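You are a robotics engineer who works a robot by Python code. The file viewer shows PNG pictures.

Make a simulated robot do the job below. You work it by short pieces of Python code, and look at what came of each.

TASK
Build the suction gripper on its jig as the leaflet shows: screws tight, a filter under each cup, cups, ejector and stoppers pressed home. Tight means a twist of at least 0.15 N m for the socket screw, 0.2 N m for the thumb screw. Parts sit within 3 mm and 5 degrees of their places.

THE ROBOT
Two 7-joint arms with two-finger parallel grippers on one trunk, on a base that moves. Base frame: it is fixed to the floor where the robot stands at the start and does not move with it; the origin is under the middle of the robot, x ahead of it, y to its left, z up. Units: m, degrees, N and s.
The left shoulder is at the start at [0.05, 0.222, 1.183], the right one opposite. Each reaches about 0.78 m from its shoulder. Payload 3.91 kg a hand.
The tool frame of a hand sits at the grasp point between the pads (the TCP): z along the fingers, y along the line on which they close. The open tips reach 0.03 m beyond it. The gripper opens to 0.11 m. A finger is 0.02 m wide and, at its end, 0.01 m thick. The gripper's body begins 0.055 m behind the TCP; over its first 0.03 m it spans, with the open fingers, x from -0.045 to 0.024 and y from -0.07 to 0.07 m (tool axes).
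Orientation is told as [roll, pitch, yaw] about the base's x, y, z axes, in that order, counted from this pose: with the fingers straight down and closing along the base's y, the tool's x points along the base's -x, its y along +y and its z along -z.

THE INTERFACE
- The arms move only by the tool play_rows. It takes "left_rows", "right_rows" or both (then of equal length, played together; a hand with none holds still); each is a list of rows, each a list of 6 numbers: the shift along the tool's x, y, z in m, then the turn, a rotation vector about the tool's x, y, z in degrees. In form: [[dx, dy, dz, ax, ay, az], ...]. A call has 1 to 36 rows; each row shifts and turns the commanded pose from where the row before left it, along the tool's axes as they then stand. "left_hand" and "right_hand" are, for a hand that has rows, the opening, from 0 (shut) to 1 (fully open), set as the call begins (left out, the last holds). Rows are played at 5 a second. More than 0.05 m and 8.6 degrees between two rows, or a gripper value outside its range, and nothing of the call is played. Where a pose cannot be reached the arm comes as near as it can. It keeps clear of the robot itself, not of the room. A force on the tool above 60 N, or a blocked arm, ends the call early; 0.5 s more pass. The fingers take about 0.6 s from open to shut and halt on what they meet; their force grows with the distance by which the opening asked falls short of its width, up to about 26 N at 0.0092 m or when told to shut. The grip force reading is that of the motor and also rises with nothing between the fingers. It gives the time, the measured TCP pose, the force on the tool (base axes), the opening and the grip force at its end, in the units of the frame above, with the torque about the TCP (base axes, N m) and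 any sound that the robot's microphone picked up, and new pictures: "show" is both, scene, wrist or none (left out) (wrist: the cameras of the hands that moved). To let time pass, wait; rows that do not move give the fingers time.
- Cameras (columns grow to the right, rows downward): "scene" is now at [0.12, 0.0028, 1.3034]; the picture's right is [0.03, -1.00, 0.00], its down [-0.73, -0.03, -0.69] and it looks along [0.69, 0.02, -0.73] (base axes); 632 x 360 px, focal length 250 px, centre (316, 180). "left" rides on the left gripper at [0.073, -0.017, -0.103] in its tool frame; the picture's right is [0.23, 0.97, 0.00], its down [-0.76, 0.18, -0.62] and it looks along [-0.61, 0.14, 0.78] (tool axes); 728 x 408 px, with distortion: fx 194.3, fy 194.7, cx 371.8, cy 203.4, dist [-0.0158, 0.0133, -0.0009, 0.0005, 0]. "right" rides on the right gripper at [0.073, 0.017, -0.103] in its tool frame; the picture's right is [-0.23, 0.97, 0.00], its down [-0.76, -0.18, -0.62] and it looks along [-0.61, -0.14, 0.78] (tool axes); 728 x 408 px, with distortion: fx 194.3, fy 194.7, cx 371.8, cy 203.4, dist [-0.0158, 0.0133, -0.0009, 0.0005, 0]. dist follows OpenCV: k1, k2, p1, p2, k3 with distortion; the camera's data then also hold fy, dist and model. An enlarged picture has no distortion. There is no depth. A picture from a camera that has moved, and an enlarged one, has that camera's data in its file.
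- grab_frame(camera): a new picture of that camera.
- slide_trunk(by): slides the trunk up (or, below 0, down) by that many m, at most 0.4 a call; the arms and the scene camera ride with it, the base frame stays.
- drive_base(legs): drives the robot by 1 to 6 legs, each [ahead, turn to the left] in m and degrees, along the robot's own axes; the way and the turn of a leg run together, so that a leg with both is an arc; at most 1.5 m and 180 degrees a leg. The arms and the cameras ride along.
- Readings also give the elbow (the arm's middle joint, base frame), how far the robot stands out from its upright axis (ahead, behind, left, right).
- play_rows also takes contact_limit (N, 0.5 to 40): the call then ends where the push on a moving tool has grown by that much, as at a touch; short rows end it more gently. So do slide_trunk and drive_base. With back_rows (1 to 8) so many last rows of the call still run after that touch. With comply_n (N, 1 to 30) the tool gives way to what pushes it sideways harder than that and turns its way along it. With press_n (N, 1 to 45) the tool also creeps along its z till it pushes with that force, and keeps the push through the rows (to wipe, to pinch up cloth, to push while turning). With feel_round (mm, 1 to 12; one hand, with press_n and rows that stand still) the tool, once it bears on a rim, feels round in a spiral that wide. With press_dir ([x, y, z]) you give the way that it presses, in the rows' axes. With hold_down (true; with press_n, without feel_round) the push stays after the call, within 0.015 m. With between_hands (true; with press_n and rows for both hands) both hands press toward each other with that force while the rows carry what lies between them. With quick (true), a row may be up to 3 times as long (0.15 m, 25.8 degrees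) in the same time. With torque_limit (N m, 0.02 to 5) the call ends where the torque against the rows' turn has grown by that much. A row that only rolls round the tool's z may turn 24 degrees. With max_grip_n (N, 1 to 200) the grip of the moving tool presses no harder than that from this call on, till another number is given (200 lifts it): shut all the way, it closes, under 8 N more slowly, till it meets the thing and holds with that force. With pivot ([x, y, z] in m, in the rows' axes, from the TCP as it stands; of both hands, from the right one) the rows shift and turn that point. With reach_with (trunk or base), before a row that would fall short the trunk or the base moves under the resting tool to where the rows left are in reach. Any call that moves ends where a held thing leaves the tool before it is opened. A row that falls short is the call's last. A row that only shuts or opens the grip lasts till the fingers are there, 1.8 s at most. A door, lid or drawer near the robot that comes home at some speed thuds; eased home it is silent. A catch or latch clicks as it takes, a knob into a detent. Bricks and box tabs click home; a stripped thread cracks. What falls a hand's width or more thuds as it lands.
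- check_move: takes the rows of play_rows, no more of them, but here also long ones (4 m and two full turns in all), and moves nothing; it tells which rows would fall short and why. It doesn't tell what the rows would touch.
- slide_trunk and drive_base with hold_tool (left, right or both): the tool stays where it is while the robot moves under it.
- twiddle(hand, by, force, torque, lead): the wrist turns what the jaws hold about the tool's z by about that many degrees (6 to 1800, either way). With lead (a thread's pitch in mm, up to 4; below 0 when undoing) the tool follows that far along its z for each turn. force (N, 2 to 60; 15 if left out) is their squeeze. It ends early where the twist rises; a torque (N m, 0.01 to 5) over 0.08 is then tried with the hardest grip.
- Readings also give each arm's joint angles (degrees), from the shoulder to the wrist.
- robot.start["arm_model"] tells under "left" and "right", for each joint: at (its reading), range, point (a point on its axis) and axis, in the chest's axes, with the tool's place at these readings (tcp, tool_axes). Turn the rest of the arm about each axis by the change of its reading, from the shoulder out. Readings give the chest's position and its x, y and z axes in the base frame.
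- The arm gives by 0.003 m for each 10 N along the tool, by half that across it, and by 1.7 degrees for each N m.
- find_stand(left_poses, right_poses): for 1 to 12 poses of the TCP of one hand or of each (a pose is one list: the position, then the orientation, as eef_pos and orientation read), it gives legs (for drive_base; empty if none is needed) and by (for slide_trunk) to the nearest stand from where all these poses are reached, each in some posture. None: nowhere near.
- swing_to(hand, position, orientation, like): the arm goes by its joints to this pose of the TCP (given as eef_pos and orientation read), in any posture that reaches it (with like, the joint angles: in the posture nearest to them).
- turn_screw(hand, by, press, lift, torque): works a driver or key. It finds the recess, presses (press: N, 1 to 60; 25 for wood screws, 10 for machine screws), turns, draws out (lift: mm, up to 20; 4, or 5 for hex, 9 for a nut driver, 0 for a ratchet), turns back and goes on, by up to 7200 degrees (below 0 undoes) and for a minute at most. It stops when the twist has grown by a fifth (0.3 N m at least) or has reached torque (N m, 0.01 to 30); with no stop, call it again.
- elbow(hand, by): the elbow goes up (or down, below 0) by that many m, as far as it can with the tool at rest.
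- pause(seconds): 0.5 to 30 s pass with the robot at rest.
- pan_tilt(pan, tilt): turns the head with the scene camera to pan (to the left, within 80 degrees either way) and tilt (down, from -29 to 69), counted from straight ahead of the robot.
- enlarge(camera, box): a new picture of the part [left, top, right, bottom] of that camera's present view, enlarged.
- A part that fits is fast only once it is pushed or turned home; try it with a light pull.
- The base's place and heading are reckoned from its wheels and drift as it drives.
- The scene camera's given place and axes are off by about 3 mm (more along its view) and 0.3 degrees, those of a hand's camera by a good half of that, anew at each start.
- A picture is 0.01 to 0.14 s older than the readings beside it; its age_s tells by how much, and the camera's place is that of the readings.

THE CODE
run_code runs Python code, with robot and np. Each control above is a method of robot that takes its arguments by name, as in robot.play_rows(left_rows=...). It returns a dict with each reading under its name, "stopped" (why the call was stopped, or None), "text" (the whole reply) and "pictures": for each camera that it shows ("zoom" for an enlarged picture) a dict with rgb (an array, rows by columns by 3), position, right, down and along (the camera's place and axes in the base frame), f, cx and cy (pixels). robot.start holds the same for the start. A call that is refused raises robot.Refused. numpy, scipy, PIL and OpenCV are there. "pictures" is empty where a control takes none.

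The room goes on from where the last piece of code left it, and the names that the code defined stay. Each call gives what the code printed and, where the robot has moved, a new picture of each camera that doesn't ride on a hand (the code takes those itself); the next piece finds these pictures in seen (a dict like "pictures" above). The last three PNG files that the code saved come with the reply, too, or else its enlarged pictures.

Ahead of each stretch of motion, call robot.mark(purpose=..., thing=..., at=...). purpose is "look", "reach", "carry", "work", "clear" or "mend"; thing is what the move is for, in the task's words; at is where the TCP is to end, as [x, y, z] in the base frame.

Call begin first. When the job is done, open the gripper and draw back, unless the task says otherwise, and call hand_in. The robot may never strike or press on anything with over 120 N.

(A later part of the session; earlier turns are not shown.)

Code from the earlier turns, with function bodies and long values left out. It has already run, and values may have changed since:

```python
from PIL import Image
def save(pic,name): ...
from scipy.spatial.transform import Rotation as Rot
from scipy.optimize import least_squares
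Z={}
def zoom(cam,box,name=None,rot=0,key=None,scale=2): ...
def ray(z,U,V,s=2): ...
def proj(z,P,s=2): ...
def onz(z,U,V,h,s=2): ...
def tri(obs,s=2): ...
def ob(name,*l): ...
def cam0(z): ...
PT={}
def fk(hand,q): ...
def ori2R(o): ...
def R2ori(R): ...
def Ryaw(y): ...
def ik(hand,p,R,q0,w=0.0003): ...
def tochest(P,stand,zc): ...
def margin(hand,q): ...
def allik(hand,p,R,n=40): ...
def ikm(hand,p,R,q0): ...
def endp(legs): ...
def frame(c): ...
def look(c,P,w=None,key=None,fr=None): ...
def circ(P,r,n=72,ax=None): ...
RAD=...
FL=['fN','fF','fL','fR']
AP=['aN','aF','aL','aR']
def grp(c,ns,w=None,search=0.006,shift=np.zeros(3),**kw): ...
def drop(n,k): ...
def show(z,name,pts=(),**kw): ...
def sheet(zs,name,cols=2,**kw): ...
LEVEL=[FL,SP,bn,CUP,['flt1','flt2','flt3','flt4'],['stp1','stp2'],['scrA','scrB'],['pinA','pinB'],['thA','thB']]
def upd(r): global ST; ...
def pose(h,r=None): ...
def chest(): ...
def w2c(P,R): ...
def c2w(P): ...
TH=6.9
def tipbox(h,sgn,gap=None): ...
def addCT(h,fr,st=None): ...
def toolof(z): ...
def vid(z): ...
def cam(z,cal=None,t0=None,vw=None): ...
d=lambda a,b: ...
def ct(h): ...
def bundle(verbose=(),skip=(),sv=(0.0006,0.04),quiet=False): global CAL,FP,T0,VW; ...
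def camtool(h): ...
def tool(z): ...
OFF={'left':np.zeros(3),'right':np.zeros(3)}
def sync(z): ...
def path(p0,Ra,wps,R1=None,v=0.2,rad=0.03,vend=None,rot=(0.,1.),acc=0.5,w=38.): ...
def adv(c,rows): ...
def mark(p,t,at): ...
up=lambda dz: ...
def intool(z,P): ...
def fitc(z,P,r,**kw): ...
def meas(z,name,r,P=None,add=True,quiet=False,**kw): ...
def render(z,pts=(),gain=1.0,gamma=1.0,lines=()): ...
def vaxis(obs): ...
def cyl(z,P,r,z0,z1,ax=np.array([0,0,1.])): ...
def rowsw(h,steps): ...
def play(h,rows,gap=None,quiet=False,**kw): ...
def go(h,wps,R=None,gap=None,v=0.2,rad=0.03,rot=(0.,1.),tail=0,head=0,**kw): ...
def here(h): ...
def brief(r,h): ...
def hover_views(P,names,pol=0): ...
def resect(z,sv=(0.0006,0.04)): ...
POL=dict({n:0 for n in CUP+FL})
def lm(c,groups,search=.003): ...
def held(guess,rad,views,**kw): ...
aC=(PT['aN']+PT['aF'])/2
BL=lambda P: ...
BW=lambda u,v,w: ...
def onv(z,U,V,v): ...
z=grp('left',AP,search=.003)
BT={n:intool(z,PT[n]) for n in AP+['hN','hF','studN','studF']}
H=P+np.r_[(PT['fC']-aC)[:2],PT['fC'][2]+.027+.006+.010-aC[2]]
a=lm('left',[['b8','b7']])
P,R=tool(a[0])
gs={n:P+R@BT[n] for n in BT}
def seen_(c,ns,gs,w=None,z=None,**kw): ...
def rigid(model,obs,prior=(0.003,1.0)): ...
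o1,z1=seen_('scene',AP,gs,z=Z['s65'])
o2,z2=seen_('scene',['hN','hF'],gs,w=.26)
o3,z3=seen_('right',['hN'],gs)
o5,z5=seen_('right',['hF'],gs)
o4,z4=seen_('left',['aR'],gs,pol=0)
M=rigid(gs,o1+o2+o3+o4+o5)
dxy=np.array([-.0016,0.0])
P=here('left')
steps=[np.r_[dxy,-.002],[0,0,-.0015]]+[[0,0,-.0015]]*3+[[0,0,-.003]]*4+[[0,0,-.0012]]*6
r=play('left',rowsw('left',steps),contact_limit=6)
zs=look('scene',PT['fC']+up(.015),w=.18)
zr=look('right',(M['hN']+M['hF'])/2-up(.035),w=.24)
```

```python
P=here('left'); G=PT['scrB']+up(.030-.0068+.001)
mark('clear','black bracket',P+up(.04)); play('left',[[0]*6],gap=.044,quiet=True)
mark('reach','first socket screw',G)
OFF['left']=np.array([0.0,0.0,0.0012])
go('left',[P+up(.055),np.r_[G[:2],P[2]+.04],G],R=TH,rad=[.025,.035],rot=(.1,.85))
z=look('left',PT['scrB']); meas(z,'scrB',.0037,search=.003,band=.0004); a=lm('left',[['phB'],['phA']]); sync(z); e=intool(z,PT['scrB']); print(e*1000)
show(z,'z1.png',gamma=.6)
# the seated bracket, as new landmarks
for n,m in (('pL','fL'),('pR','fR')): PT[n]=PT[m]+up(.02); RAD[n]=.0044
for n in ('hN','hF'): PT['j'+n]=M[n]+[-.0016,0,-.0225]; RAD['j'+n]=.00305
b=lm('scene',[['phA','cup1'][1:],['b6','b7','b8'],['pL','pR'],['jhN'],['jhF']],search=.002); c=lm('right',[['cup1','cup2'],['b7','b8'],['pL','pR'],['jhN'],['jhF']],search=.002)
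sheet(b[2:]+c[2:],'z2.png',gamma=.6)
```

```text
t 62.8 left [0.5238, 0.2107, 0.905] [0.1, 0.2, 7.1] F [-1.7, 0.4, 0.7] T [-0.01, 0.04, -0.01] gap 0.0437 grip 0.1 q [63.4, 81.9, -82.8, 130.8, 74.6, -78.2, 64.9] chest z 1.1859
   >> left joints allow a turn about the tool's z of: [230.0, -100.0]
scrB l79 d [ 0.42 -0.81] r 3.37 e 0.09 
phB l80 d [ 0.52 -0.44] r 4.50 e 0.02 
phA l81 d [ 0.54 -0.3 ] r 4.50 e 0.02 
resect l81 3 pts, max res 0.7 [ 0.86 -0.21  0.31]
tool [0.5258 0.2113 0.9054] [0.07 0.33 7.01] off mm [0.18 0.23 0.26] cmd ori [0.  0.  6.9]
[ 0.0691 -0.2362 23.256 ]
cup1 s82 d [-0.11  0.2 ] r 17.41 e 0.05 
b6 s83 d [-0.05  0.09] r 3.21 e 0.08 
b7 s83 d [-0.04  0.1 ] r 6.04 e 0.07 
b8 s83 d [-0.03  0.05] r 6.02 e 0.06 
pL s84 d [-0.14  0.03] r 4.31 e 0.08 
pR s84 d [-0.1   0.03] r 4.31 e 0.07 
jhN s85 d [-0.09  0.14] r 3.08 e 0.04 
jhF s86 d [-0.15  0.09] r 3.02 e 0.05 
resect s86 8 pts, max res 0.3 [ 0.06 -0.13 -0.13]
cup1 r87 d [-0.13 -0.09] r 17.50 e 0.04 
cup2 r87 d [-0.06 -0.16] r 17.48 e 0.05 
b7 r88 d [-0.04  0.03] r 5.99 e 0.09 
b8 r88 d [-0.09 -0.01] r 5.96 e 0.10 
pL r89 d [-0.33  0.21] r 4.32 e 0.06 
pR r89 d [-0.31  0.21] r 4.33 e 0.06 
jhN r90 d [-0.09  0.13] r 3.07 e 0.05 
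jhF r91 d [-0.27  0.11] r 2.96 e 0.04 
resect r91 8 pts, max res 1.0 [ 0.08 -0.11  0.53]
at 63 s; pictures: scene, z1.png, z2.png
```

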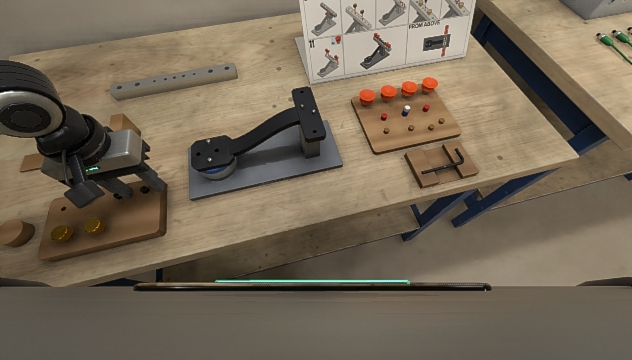

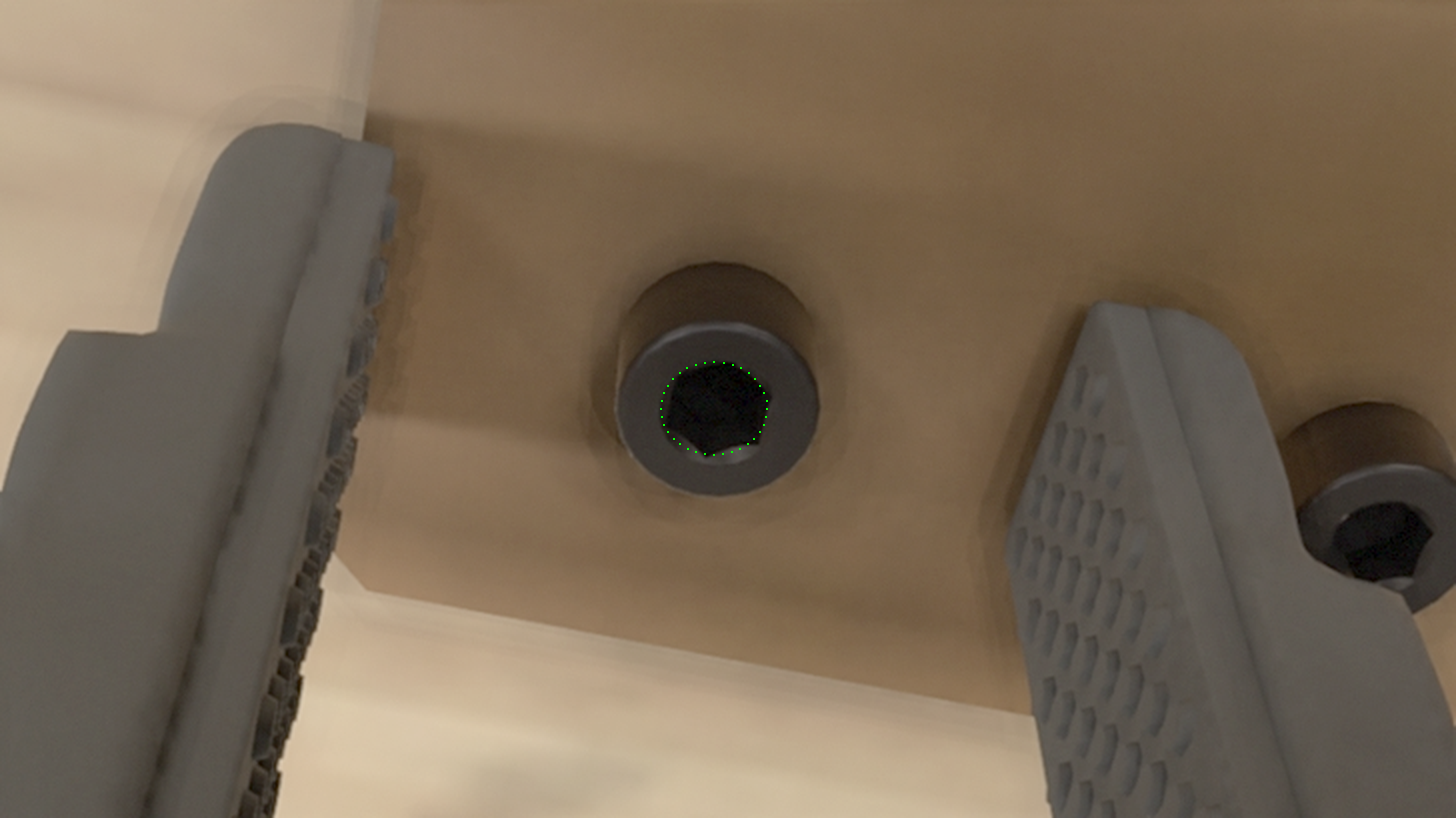

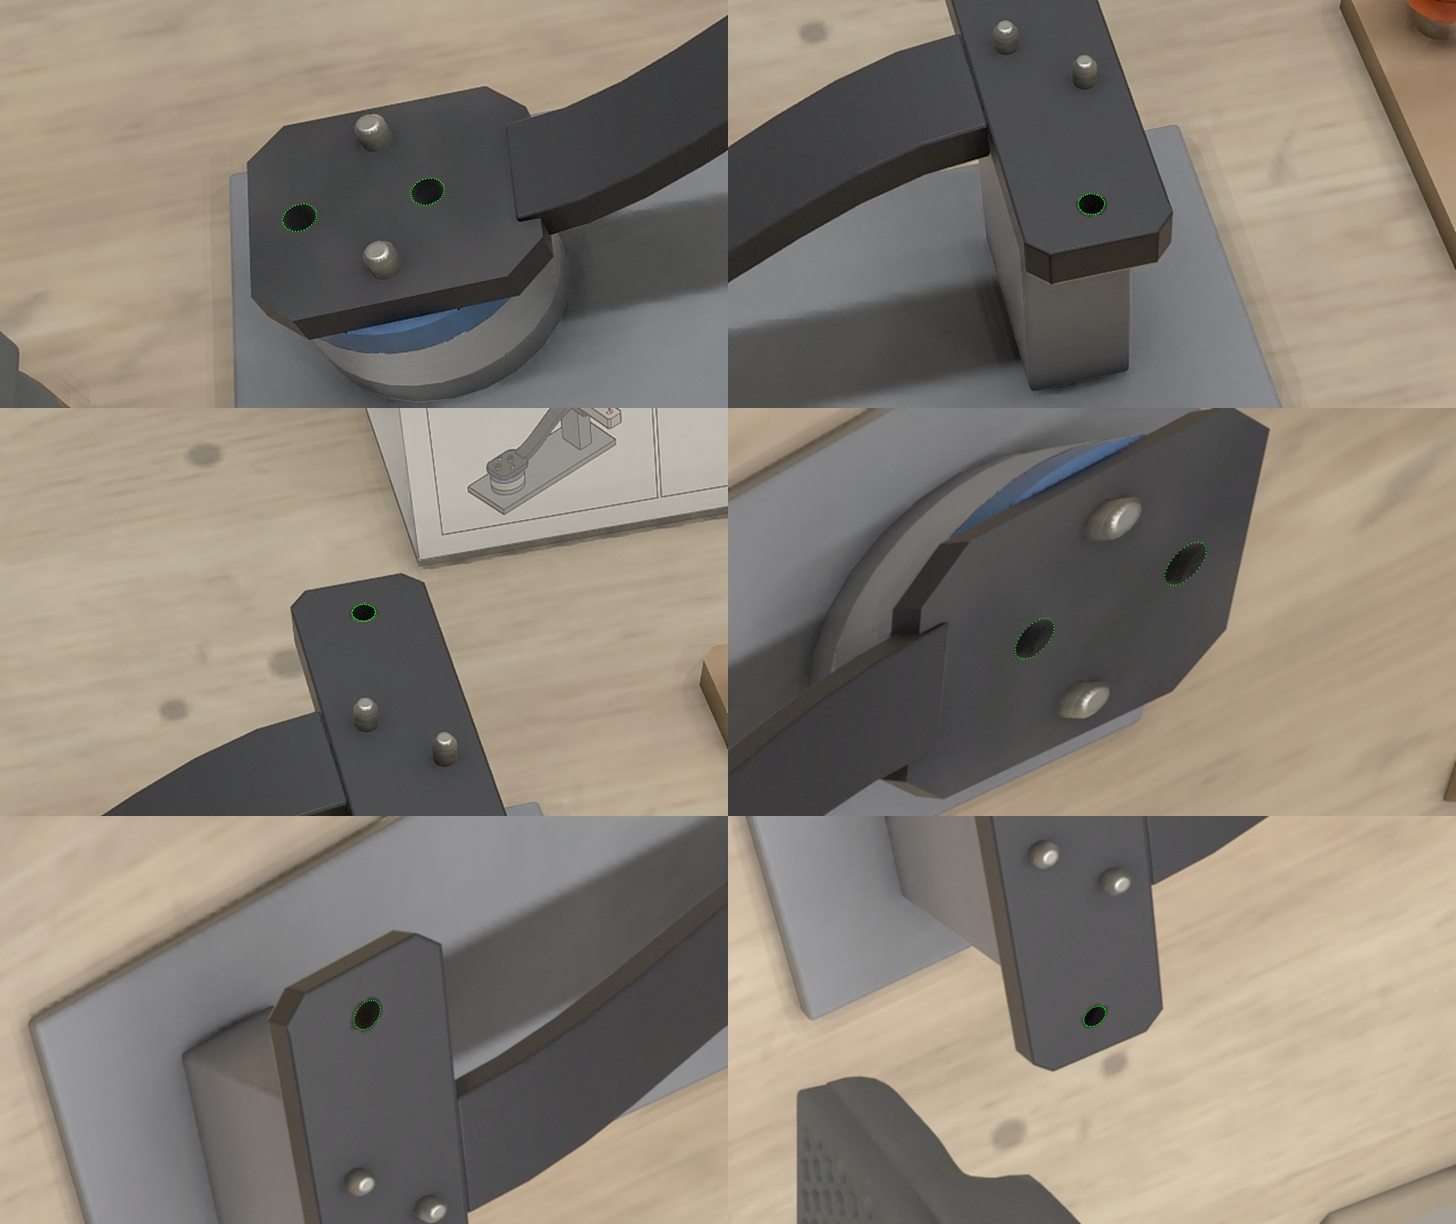

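```python
z=Z['l79']; drop('scrB','l79')
Q,rr,_=fitc(z,PT['scrB']-up(.0003),.0064,pol=0,search=.001,band=.0004); print(Q-PT['scrB'],rr); ob('scrB',('l79',*proj(z,Q+up(.0003))))
LEVEL+= [['pL','pR'],['jhN','jhF'],['phA','phB']]
bundle(['pL','pR','jhN','jhF','fL','scrB','phB'],quiet=True); sync(z); e=intool(z,PT['scrB']); print(e*1000)
play('left',[[float(e[0]),float(e[1]),0,0,0,0],[0]*6,[0]*6],gap=0)
P=here('left'); H=PT['pL']+up(.005+.030+.008+e[2])
mark('carry','first socket screw',H)
go('left',[P+up(.078),np.r_[H[:2],P[2]+.078],H],v=.17,rad=[.04,.01])
z,zs,zr=hover_views(PT['pL']+up(.005),None)
show(z,'z1.png',gamma=.6);show(zs,'z2.png',gamma=.6);show(zr,'z3.png',gamma=.6); print(z['key'],zs['key'],zr['key'])
```

```text
[ 0.0001  0.0003 -0.0003] 0.006347310947925169
rms mm 0.154 []
pL [0.568  0.1061 0.91  ] [0.4 0.4 0.7]
pR [0.572  0.0734 0.91  ] [0.4 0.4 0.7]
jhN [ 0.5473 -0.1036  0.965 ] [0.4 0.4 0.7]
jhF [ 0.6384 -0.0927  0.965 ] [0.5 0.4 0.7]
fL [0.5683 0.1063 0.8897] [0.3 0.2 0.5]
scrB [0.5255 0.2108 0.8825] [0.3 0.2 0.5]
phB [0.5141 0.3051 0.8737] [0.3 0.3 0.5]
tool [0.5256 0.2107 0.9056] [0.08 0.33 6.99] off mm [-0.02 -0.37  0.47] cmd ori [0.  0.  6.9]
[ 0.0139  0.0869 23.1607]
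t 63.7 left [0.5239, 0.2106, 0.905] [0.1, 0.1, 7.1] F [0.8, 0.5, -0.4] T [-0.03, 0.04, -0.04] gap 0.0116 grip 25.9 q [63.4, 81.9, -82.8, 130.8, 74.6, -78.2, 64.9] chest z 1.1859
   >> left joints allow a turn about the tool's z of: [230.0, -100.0]
t 66.4 left [0.5673, 0.1069, 0.9765] [0.0, 0.2, 7.1] F [-0.7, -0.7, 0.5] T [0.0, 0.03, 0.01] gap 0.0116 grip 25.6 q [77.1, 58.5, -79.8, 124.7, 84.2, -93.2, 80.1] chest z 1.1869
   >> left joints allow a turn about the tool's z of: [250.0, -90.0]
l92 s93 r94
at 66 s; pictures: scene, z1.png, z2.png, z3.png
```

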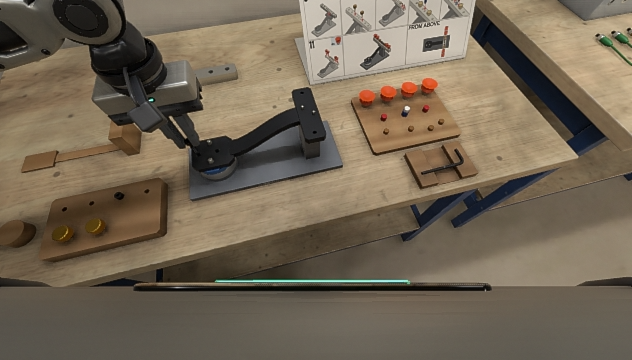

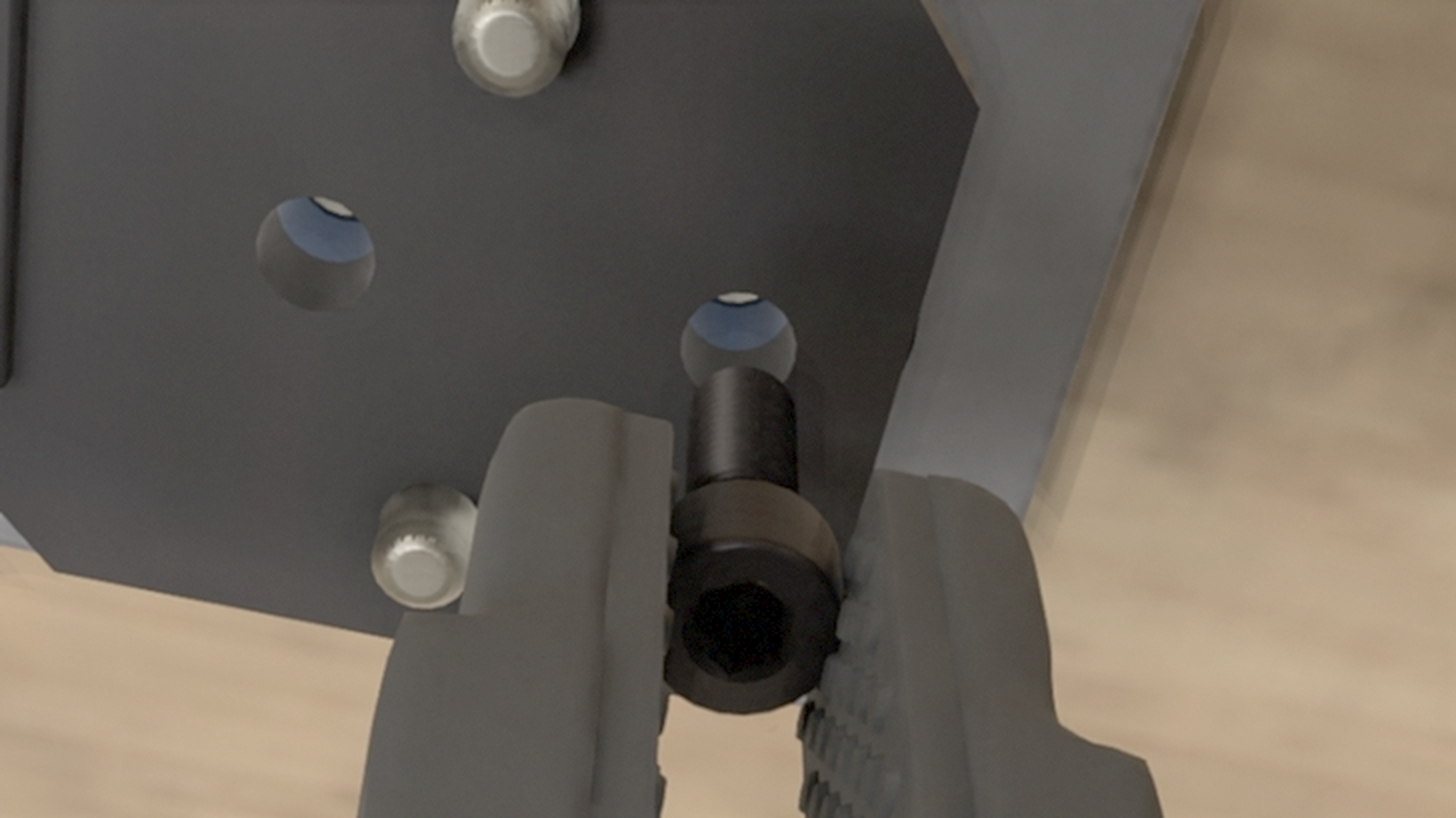

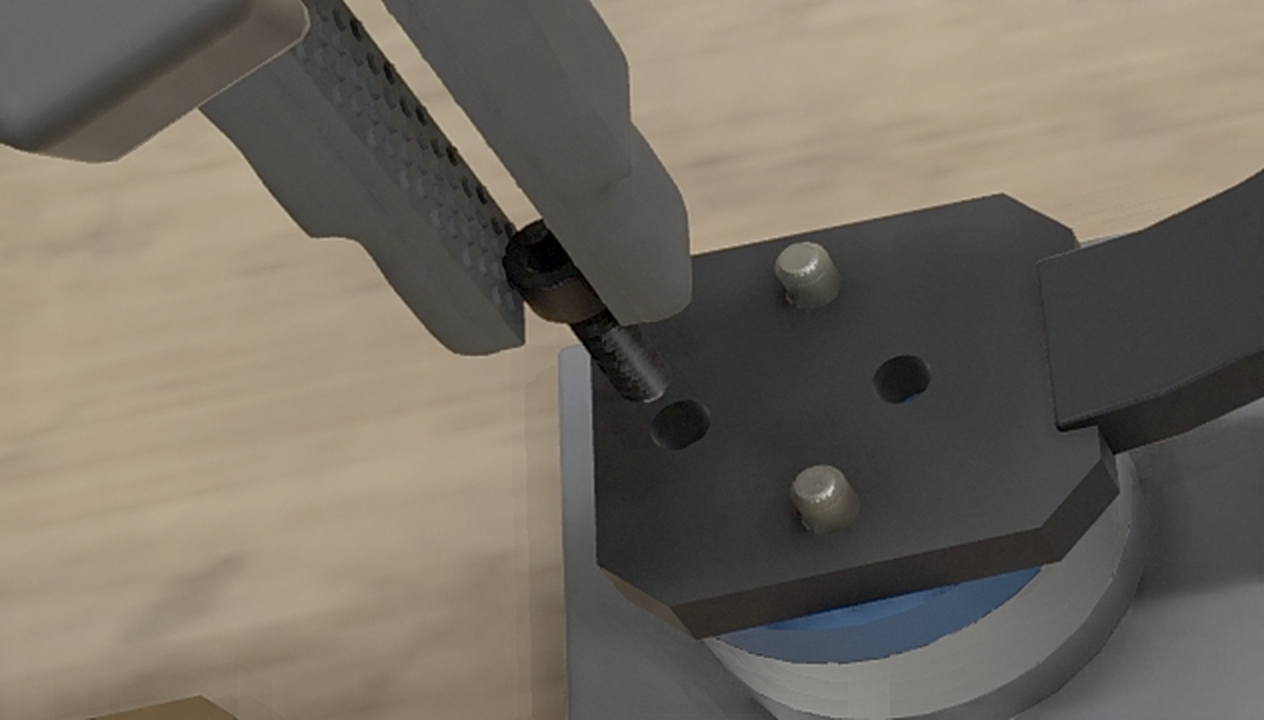

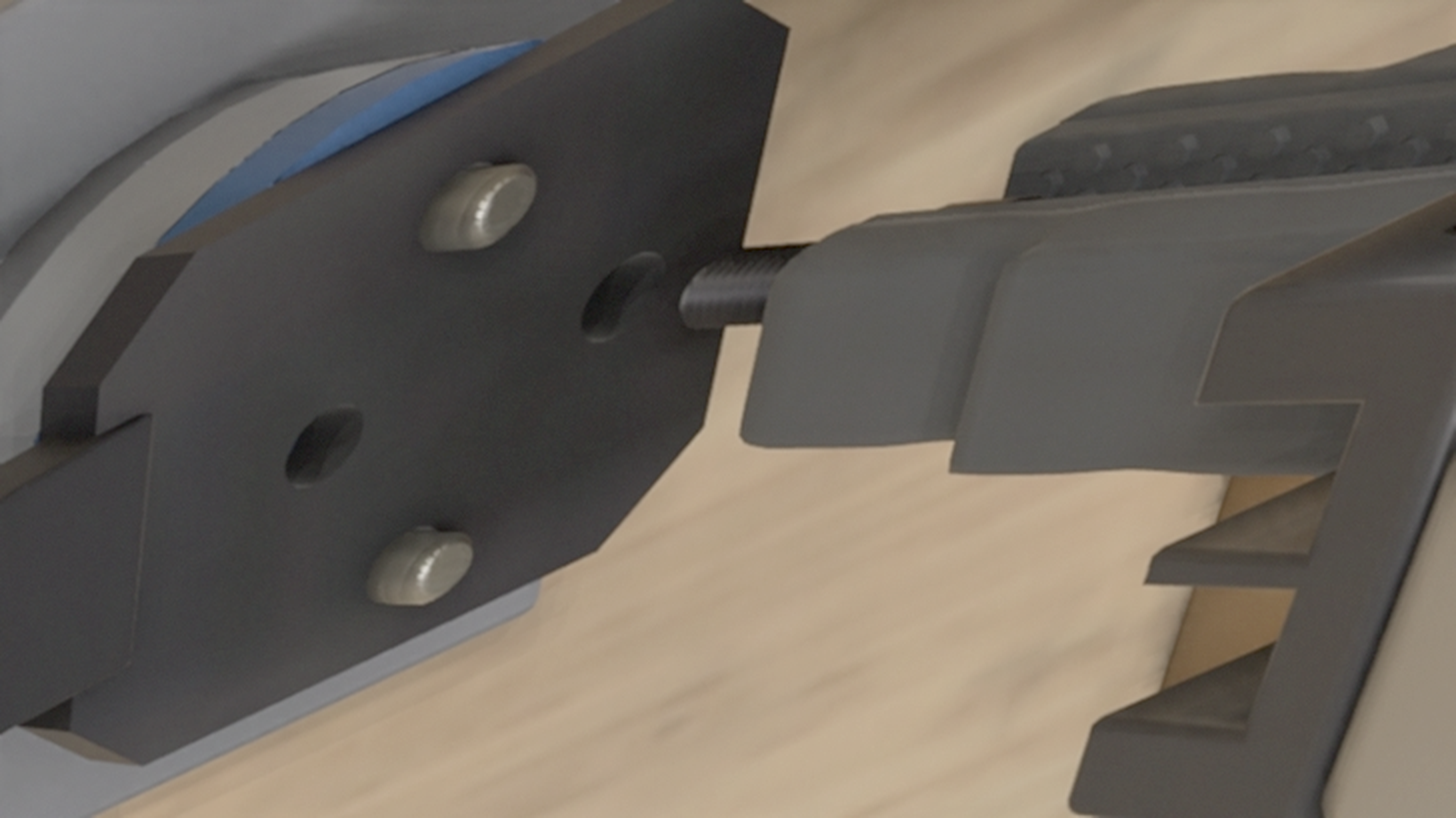

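```python
POL.update(pL=0,pR=0)
for k in ('l92','s93','r94'):
    for n in ('pL','pR'): meas(Z[k],n,.0044,search=.002,pol=0,band=.0004)
    resect(Z[k])
z=Z['l92']; sync(z)
x,res=vaxis([('l92',742.5,420),('r94',750,286),('s93',628,360)]); dxy=PT['pL'][:2]-x; print(x,res,'to hole',dxy*1000,intool(z,np.r_[x,.92])*1000)
ztop=tool(z)[0][2]-e[2]; print('head top',ztop,'underside',ztop-.008)
ims=[render(Z[k],lines=cyl(Z[k],x,.004,ztop-.008-.023,ztop-.008)+cyl(Z[k],x,.0065,ztop,ztop-.008),gamma=.6).crop(b) for k,b in (('l92',(540,240,940,780)),('s93',(430,120,830,520)),('r94',(540,100,940,500)))]
S=Image.new('RGB',(1200,540)); [S.paste(im,(400*i,0)) for i,im in enumerate(ims)]; S.save('z1.png')
```

```text
pL l92 d [0.8  1.12] r 4.47 e 0.02 
pR l92 d [0.81 1.2 ] r 4.48 e 0.02 
resect l92 2 pts, max res 0.6 [-0.78 -0.89 -0.58]
pL s93 d [-0.07  0.22] r 4.38 e 0.08 
pR s93 d [0.04 0.1 ] r 4.27 e 0.13 
resect s93 2 pts, max res 0.4 [ 0.07 -0.03  0.1 ]
pL r94 d [-0.37 -0.09] r 4.34 e 0.05 
pR r94 d [-0.11 -0.05] r 4.29 e 0.07 
resect r94 2 pts, max res 1.0 [0.13 0.07 0.09]
tool [0.5685 0.1063 0.9757] [-0.01  0.24  7.05] off mm [ 0.48 -0.19 -0.02] cmd ori [0.  0.  6.9]
[0.5679 0.1064] [ 0.02  0.01 -0.03] to hole [ 0.0861 -0.2563] [ 0.3456  0.1642 55.7021]
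head top 0.9525395252507336 underside 0.9445395252507336
at 66 s; pictures: z1.png
```

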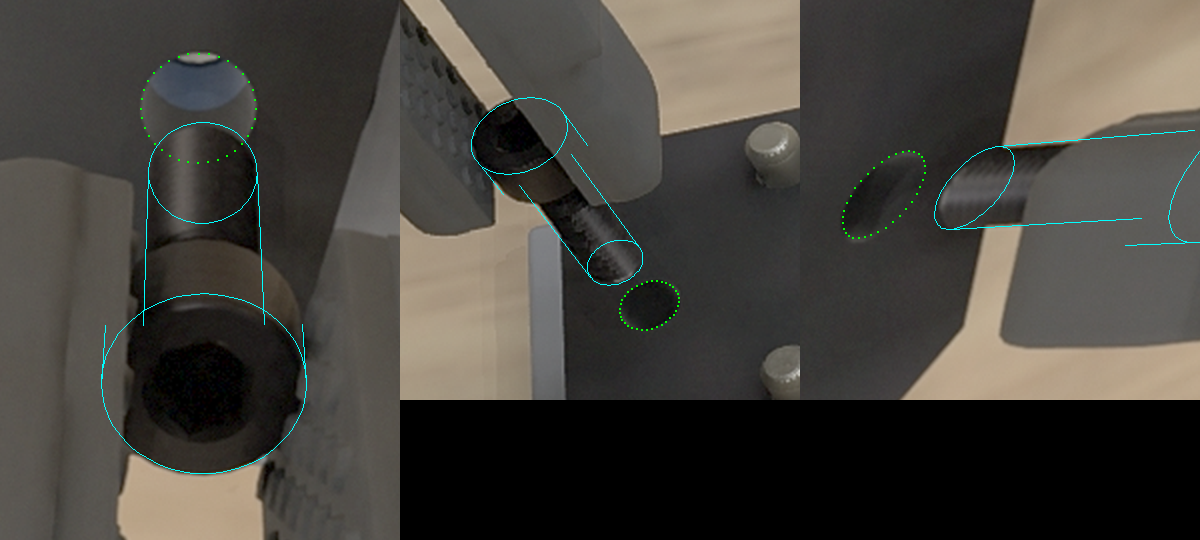

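```python
P=here('left'); mark('carry','first socket screw',P+np.r_[dxy,-.031])
steps=[np.r_[dxy,-.004],[0,0,-.004]]+[[0,0,-.0025]]*2+[[0,0,-.004]]*4+[[0,0,-.001]]*6
r=play('left',rowsw('left',steps),contact_limit=4)
print('went down',(P[2]-r['left_eef_pos'][2])*1000)
z=look('left',PT['pL']+up(.005)); meas(z,'pR',.0044,search=.002,pol=0,band=.0004); resect(z); sync(z)
def headz(z,xy,z0,r=.00635):
    best=[]
    Q,rr,e_=fitc(z,np.r_[xy,z0],r,pol=0,search=.0015,band=.0004)
    p,d=ray(z,*proj(z,Q)); t=(np.array(xy)-p[:2])@d[:2]/(d[:2]@d[:2]); X=p+t*d
    print(z['key'],'head top z %.4f lateral %.2f r %.2f e %.2f'%(X[2]+.0003,np.linalg.norm(X[:2]-xy)*1000,rr*1000,e_)); return X[2]+.0003
print('by tool',tool(z)[0][2]-e[2]-.008-PT['pL'][2])
zs=look('scene',PT['pL']+up(.005)); show(z,'z1.png',gamma=.6); show(zs,'z2.png',gamma=.6)
```

```text
t 69.2 left [0.5669, 0.1076, 0.9451] [0.1, 0.1, 7.1] F [0.2, 0.7, 0.3] T [0.02, 0.02, 0.03] gap 0.0116 grip 25.9 q [73.3, 58.2, -81.9, 123.8, 79.5, -89.9, 79.6] chest z 1.1869
   >> left joints allow a turn about the tool's z of: [250.0, -90.0] | stopped in row 12 (left hand): the force on the tool changed by as much as was asked; the commanded pose now lies on the row's line, as far along as the tool got
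went down 30.600205915881528
pR l95 d [ 0.1  -0.35] r 4.48 e 0.02 
resect l95 1 pts, max res 0.1 [0.33 0.   0.07]
tool [0.5688 0.1062 0.9459] [0.12 0.19 7.1 ] off mm [ 0.69 -0.01  0.82] cmd ori [0.  0.  6.9]
by tool 0.004757237637085909
at 69 s; pictures: scene, z1.png, z2.png
```

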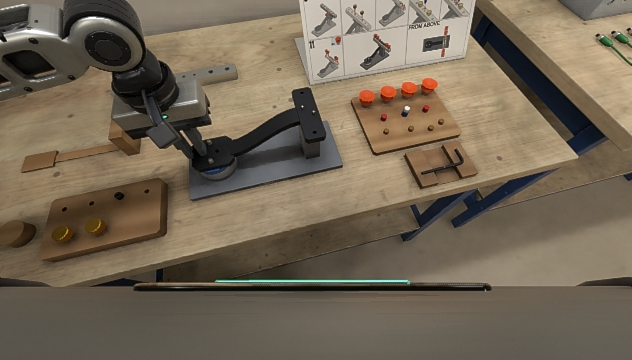

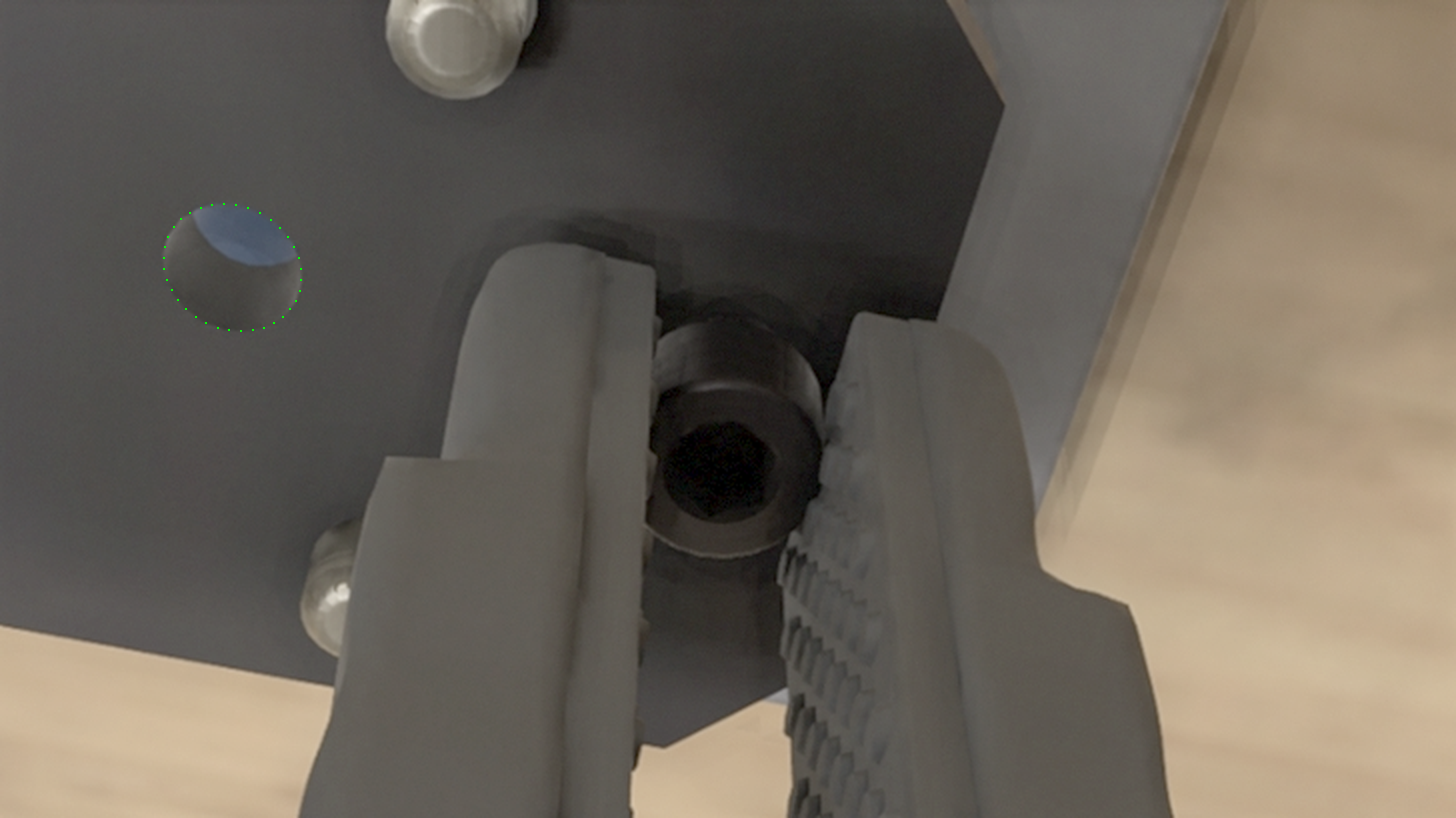

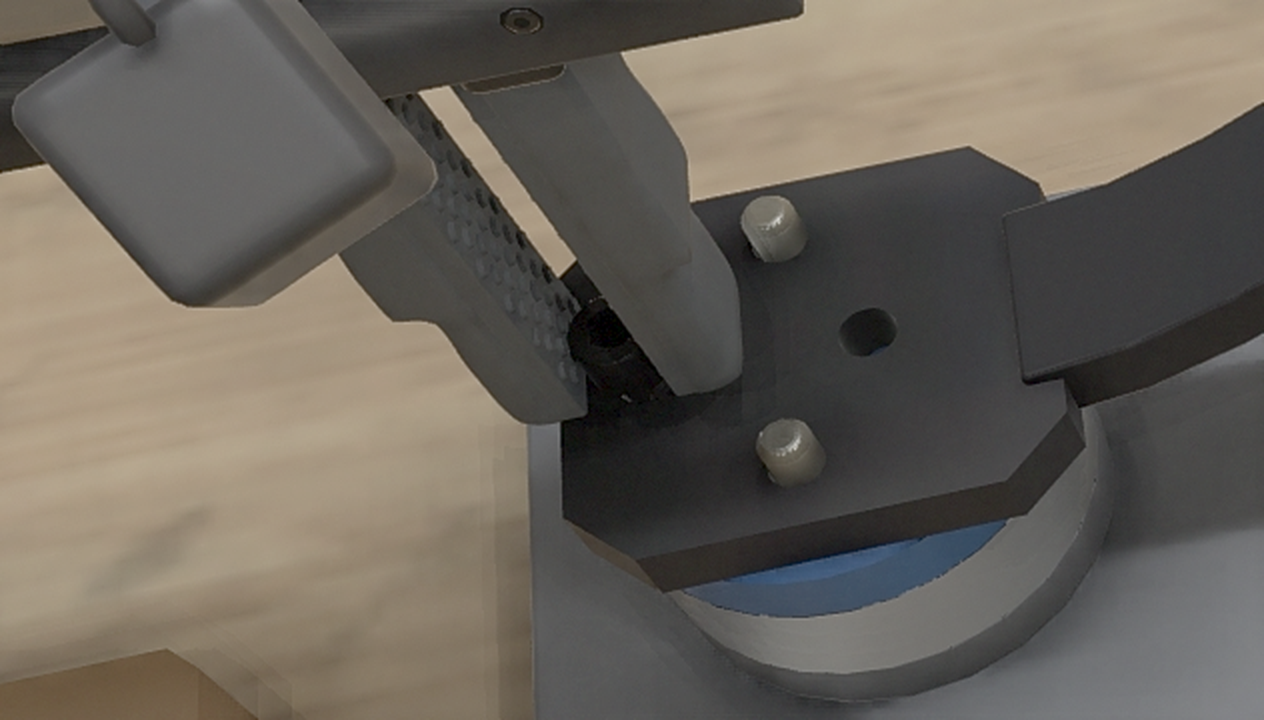

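```python
mark('work','first socket screw',here('left')-up(.0025))
r=upd(robot.twiddle(hand='left',by=720,force=20,torque=0.25,lead=1.25)); brief(r,'left')
z=look('left',PT['pL']+up(.005)); zs=look('scene',PT['pL']+up(.005)); show(z,'z1.png',gamma=.6); show(zs,'z2.png',gamma=.6); print(z['key'],zs['key'])
```

```text
t 103.8 left [0.5682, 0.1062, 0.9434] [-0.2, 0.2, -173.3] F [0.3, 0.1, -0.1] T [0.01, -0.02, -0.03] gap 0.0197 grip 0.0 q [58.1, 55.7, -64.6, 123.9, 74.4, -98.3, -102.7] chest z 1.1867
   >> fingers rolled: 720.0 | strokes: 5
l97 s98
at 104 s; pictures: scene, z1.png, z2.png
```

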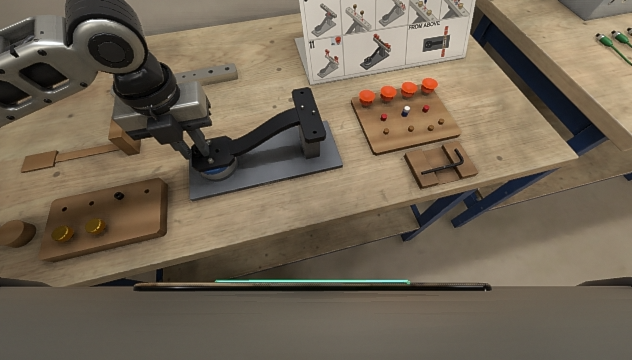

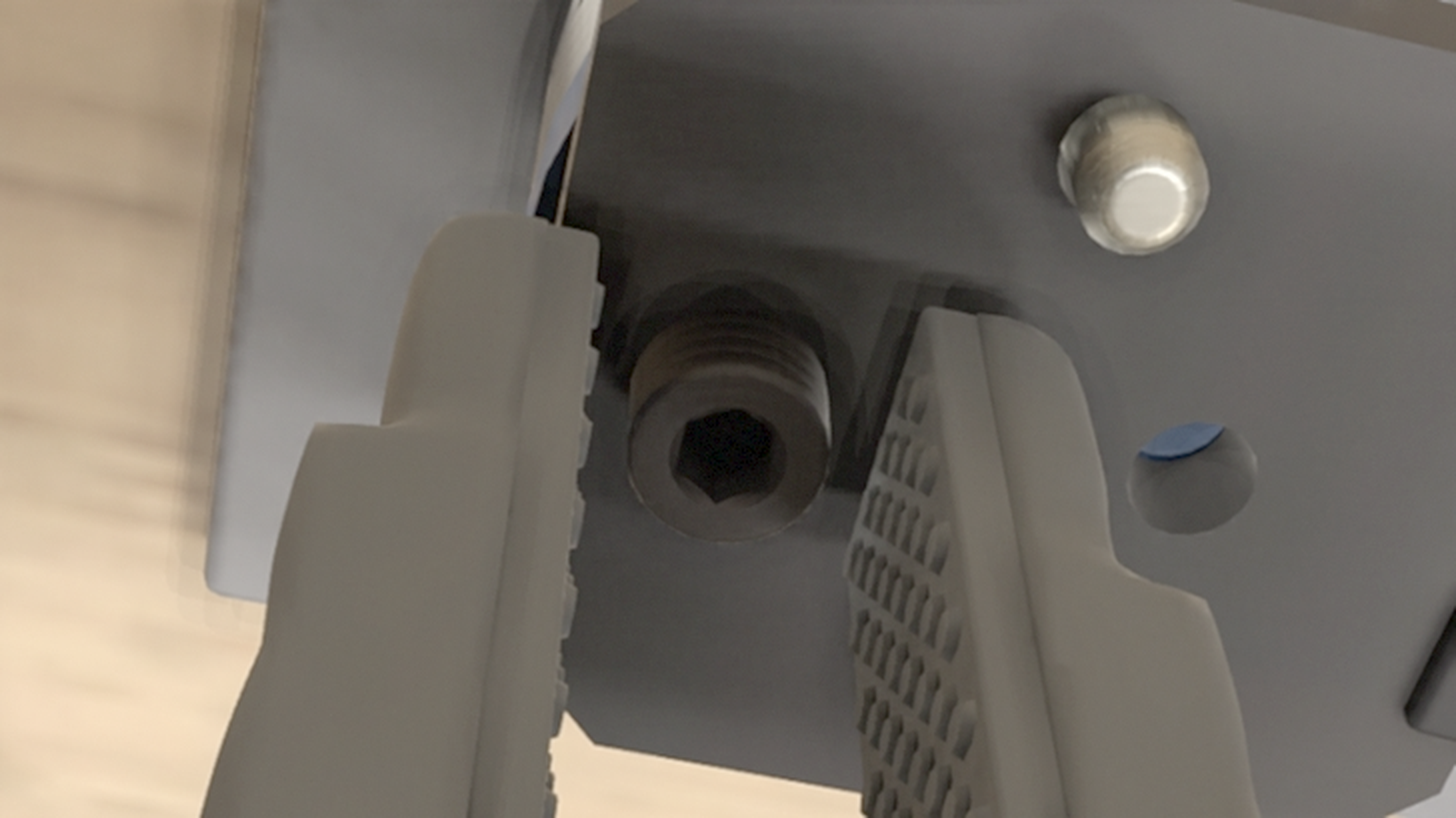

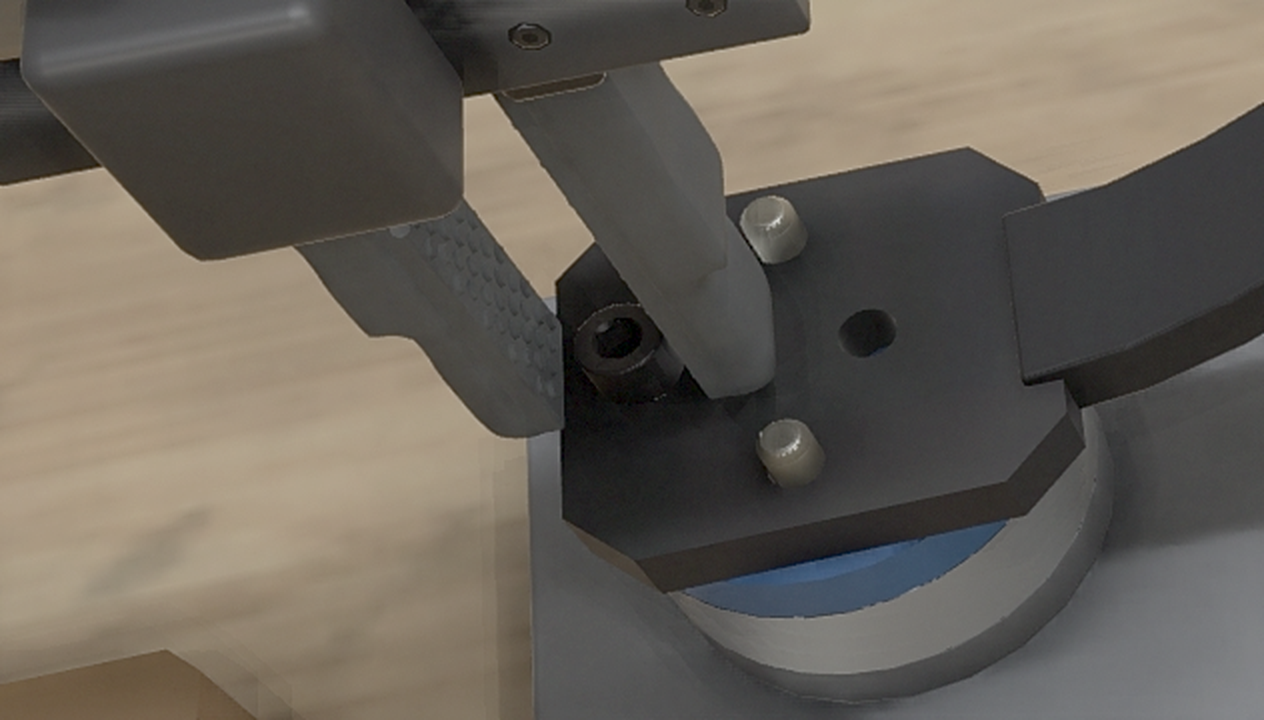

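```python
for k in ('l97','s98'):
    meas(Z[k],'pR',.0044,search=.002,pol=0,band=.0004); resect(Z[k])
print(tool(Z['l97'])[0])
for k in ('l97','s98'): print('gap under head mm',(headz(Z[k],PT['pL'][:2],PT['pL'][2]+.0100)-.008-PT['pL'][2])*1000)
sheet([Z['l97'],Z['s98']],'z1.png',gamma=.5)
```

```text
pR l97 d [-0.97 -0.2 ] r 4.39 e 0.05 
resect l97 1 pts, max res 0.2 [ 0.21 -0.78 -0.14]
pR s98 d [-0.09  0.02] r 4.25 e 0.14 
resect s98 1 pts, max res 0.0 [ 0.02 -0.06  0.  ]
[0.568  0.1058 0.9431]
l97 head top z 0.9197 lateral 0.20 r 6.43 e 0.04
gap under head mm 1.716390534336587
s98 head top z 0.9204 lateral 0.20 r 6.15 e 0.08
gap under head mm 2.3315344672771854
at 104 s; pictures: z1.png
```

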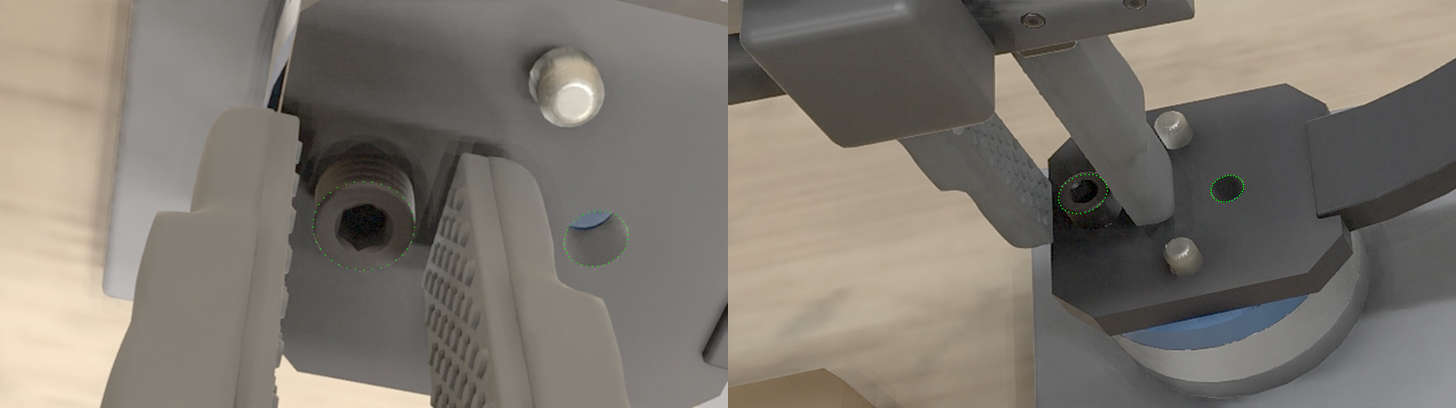

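```python
mark('work','first socket screw',tool(Z['l97'])[0]-up(.002))
r=upd(robot.twiddle(hand='left',by=760,force=20,torque=0.25,lead=1.25)); brief(r,'left')
z=look('left',PT['pL']+up(.005)); zs=look('scene',PT['pL']+up(.005)); show(z,'z1.png',gamma=.6); show(zs,'z2.png',gamma=.6); print(z['key'],zs['key'])
```

```text
t 146.6 left [0.5678, 0.1066, 0.9415] [0.0, 0.6, 146.5] F [-0.1, 0.3, 0.4] T [0.0, -0.03, 0.0] gap 0.0205 grip 0.1 q [55.4, 55.7, -62.1, 124.4, 73.1, -98.4, -143.3] chest z 1.1867
   >> fingers rolled: 760.0 | strokes: 5
l99 s100
at 147 s; pictures: scene, z1.png, z2.png
```

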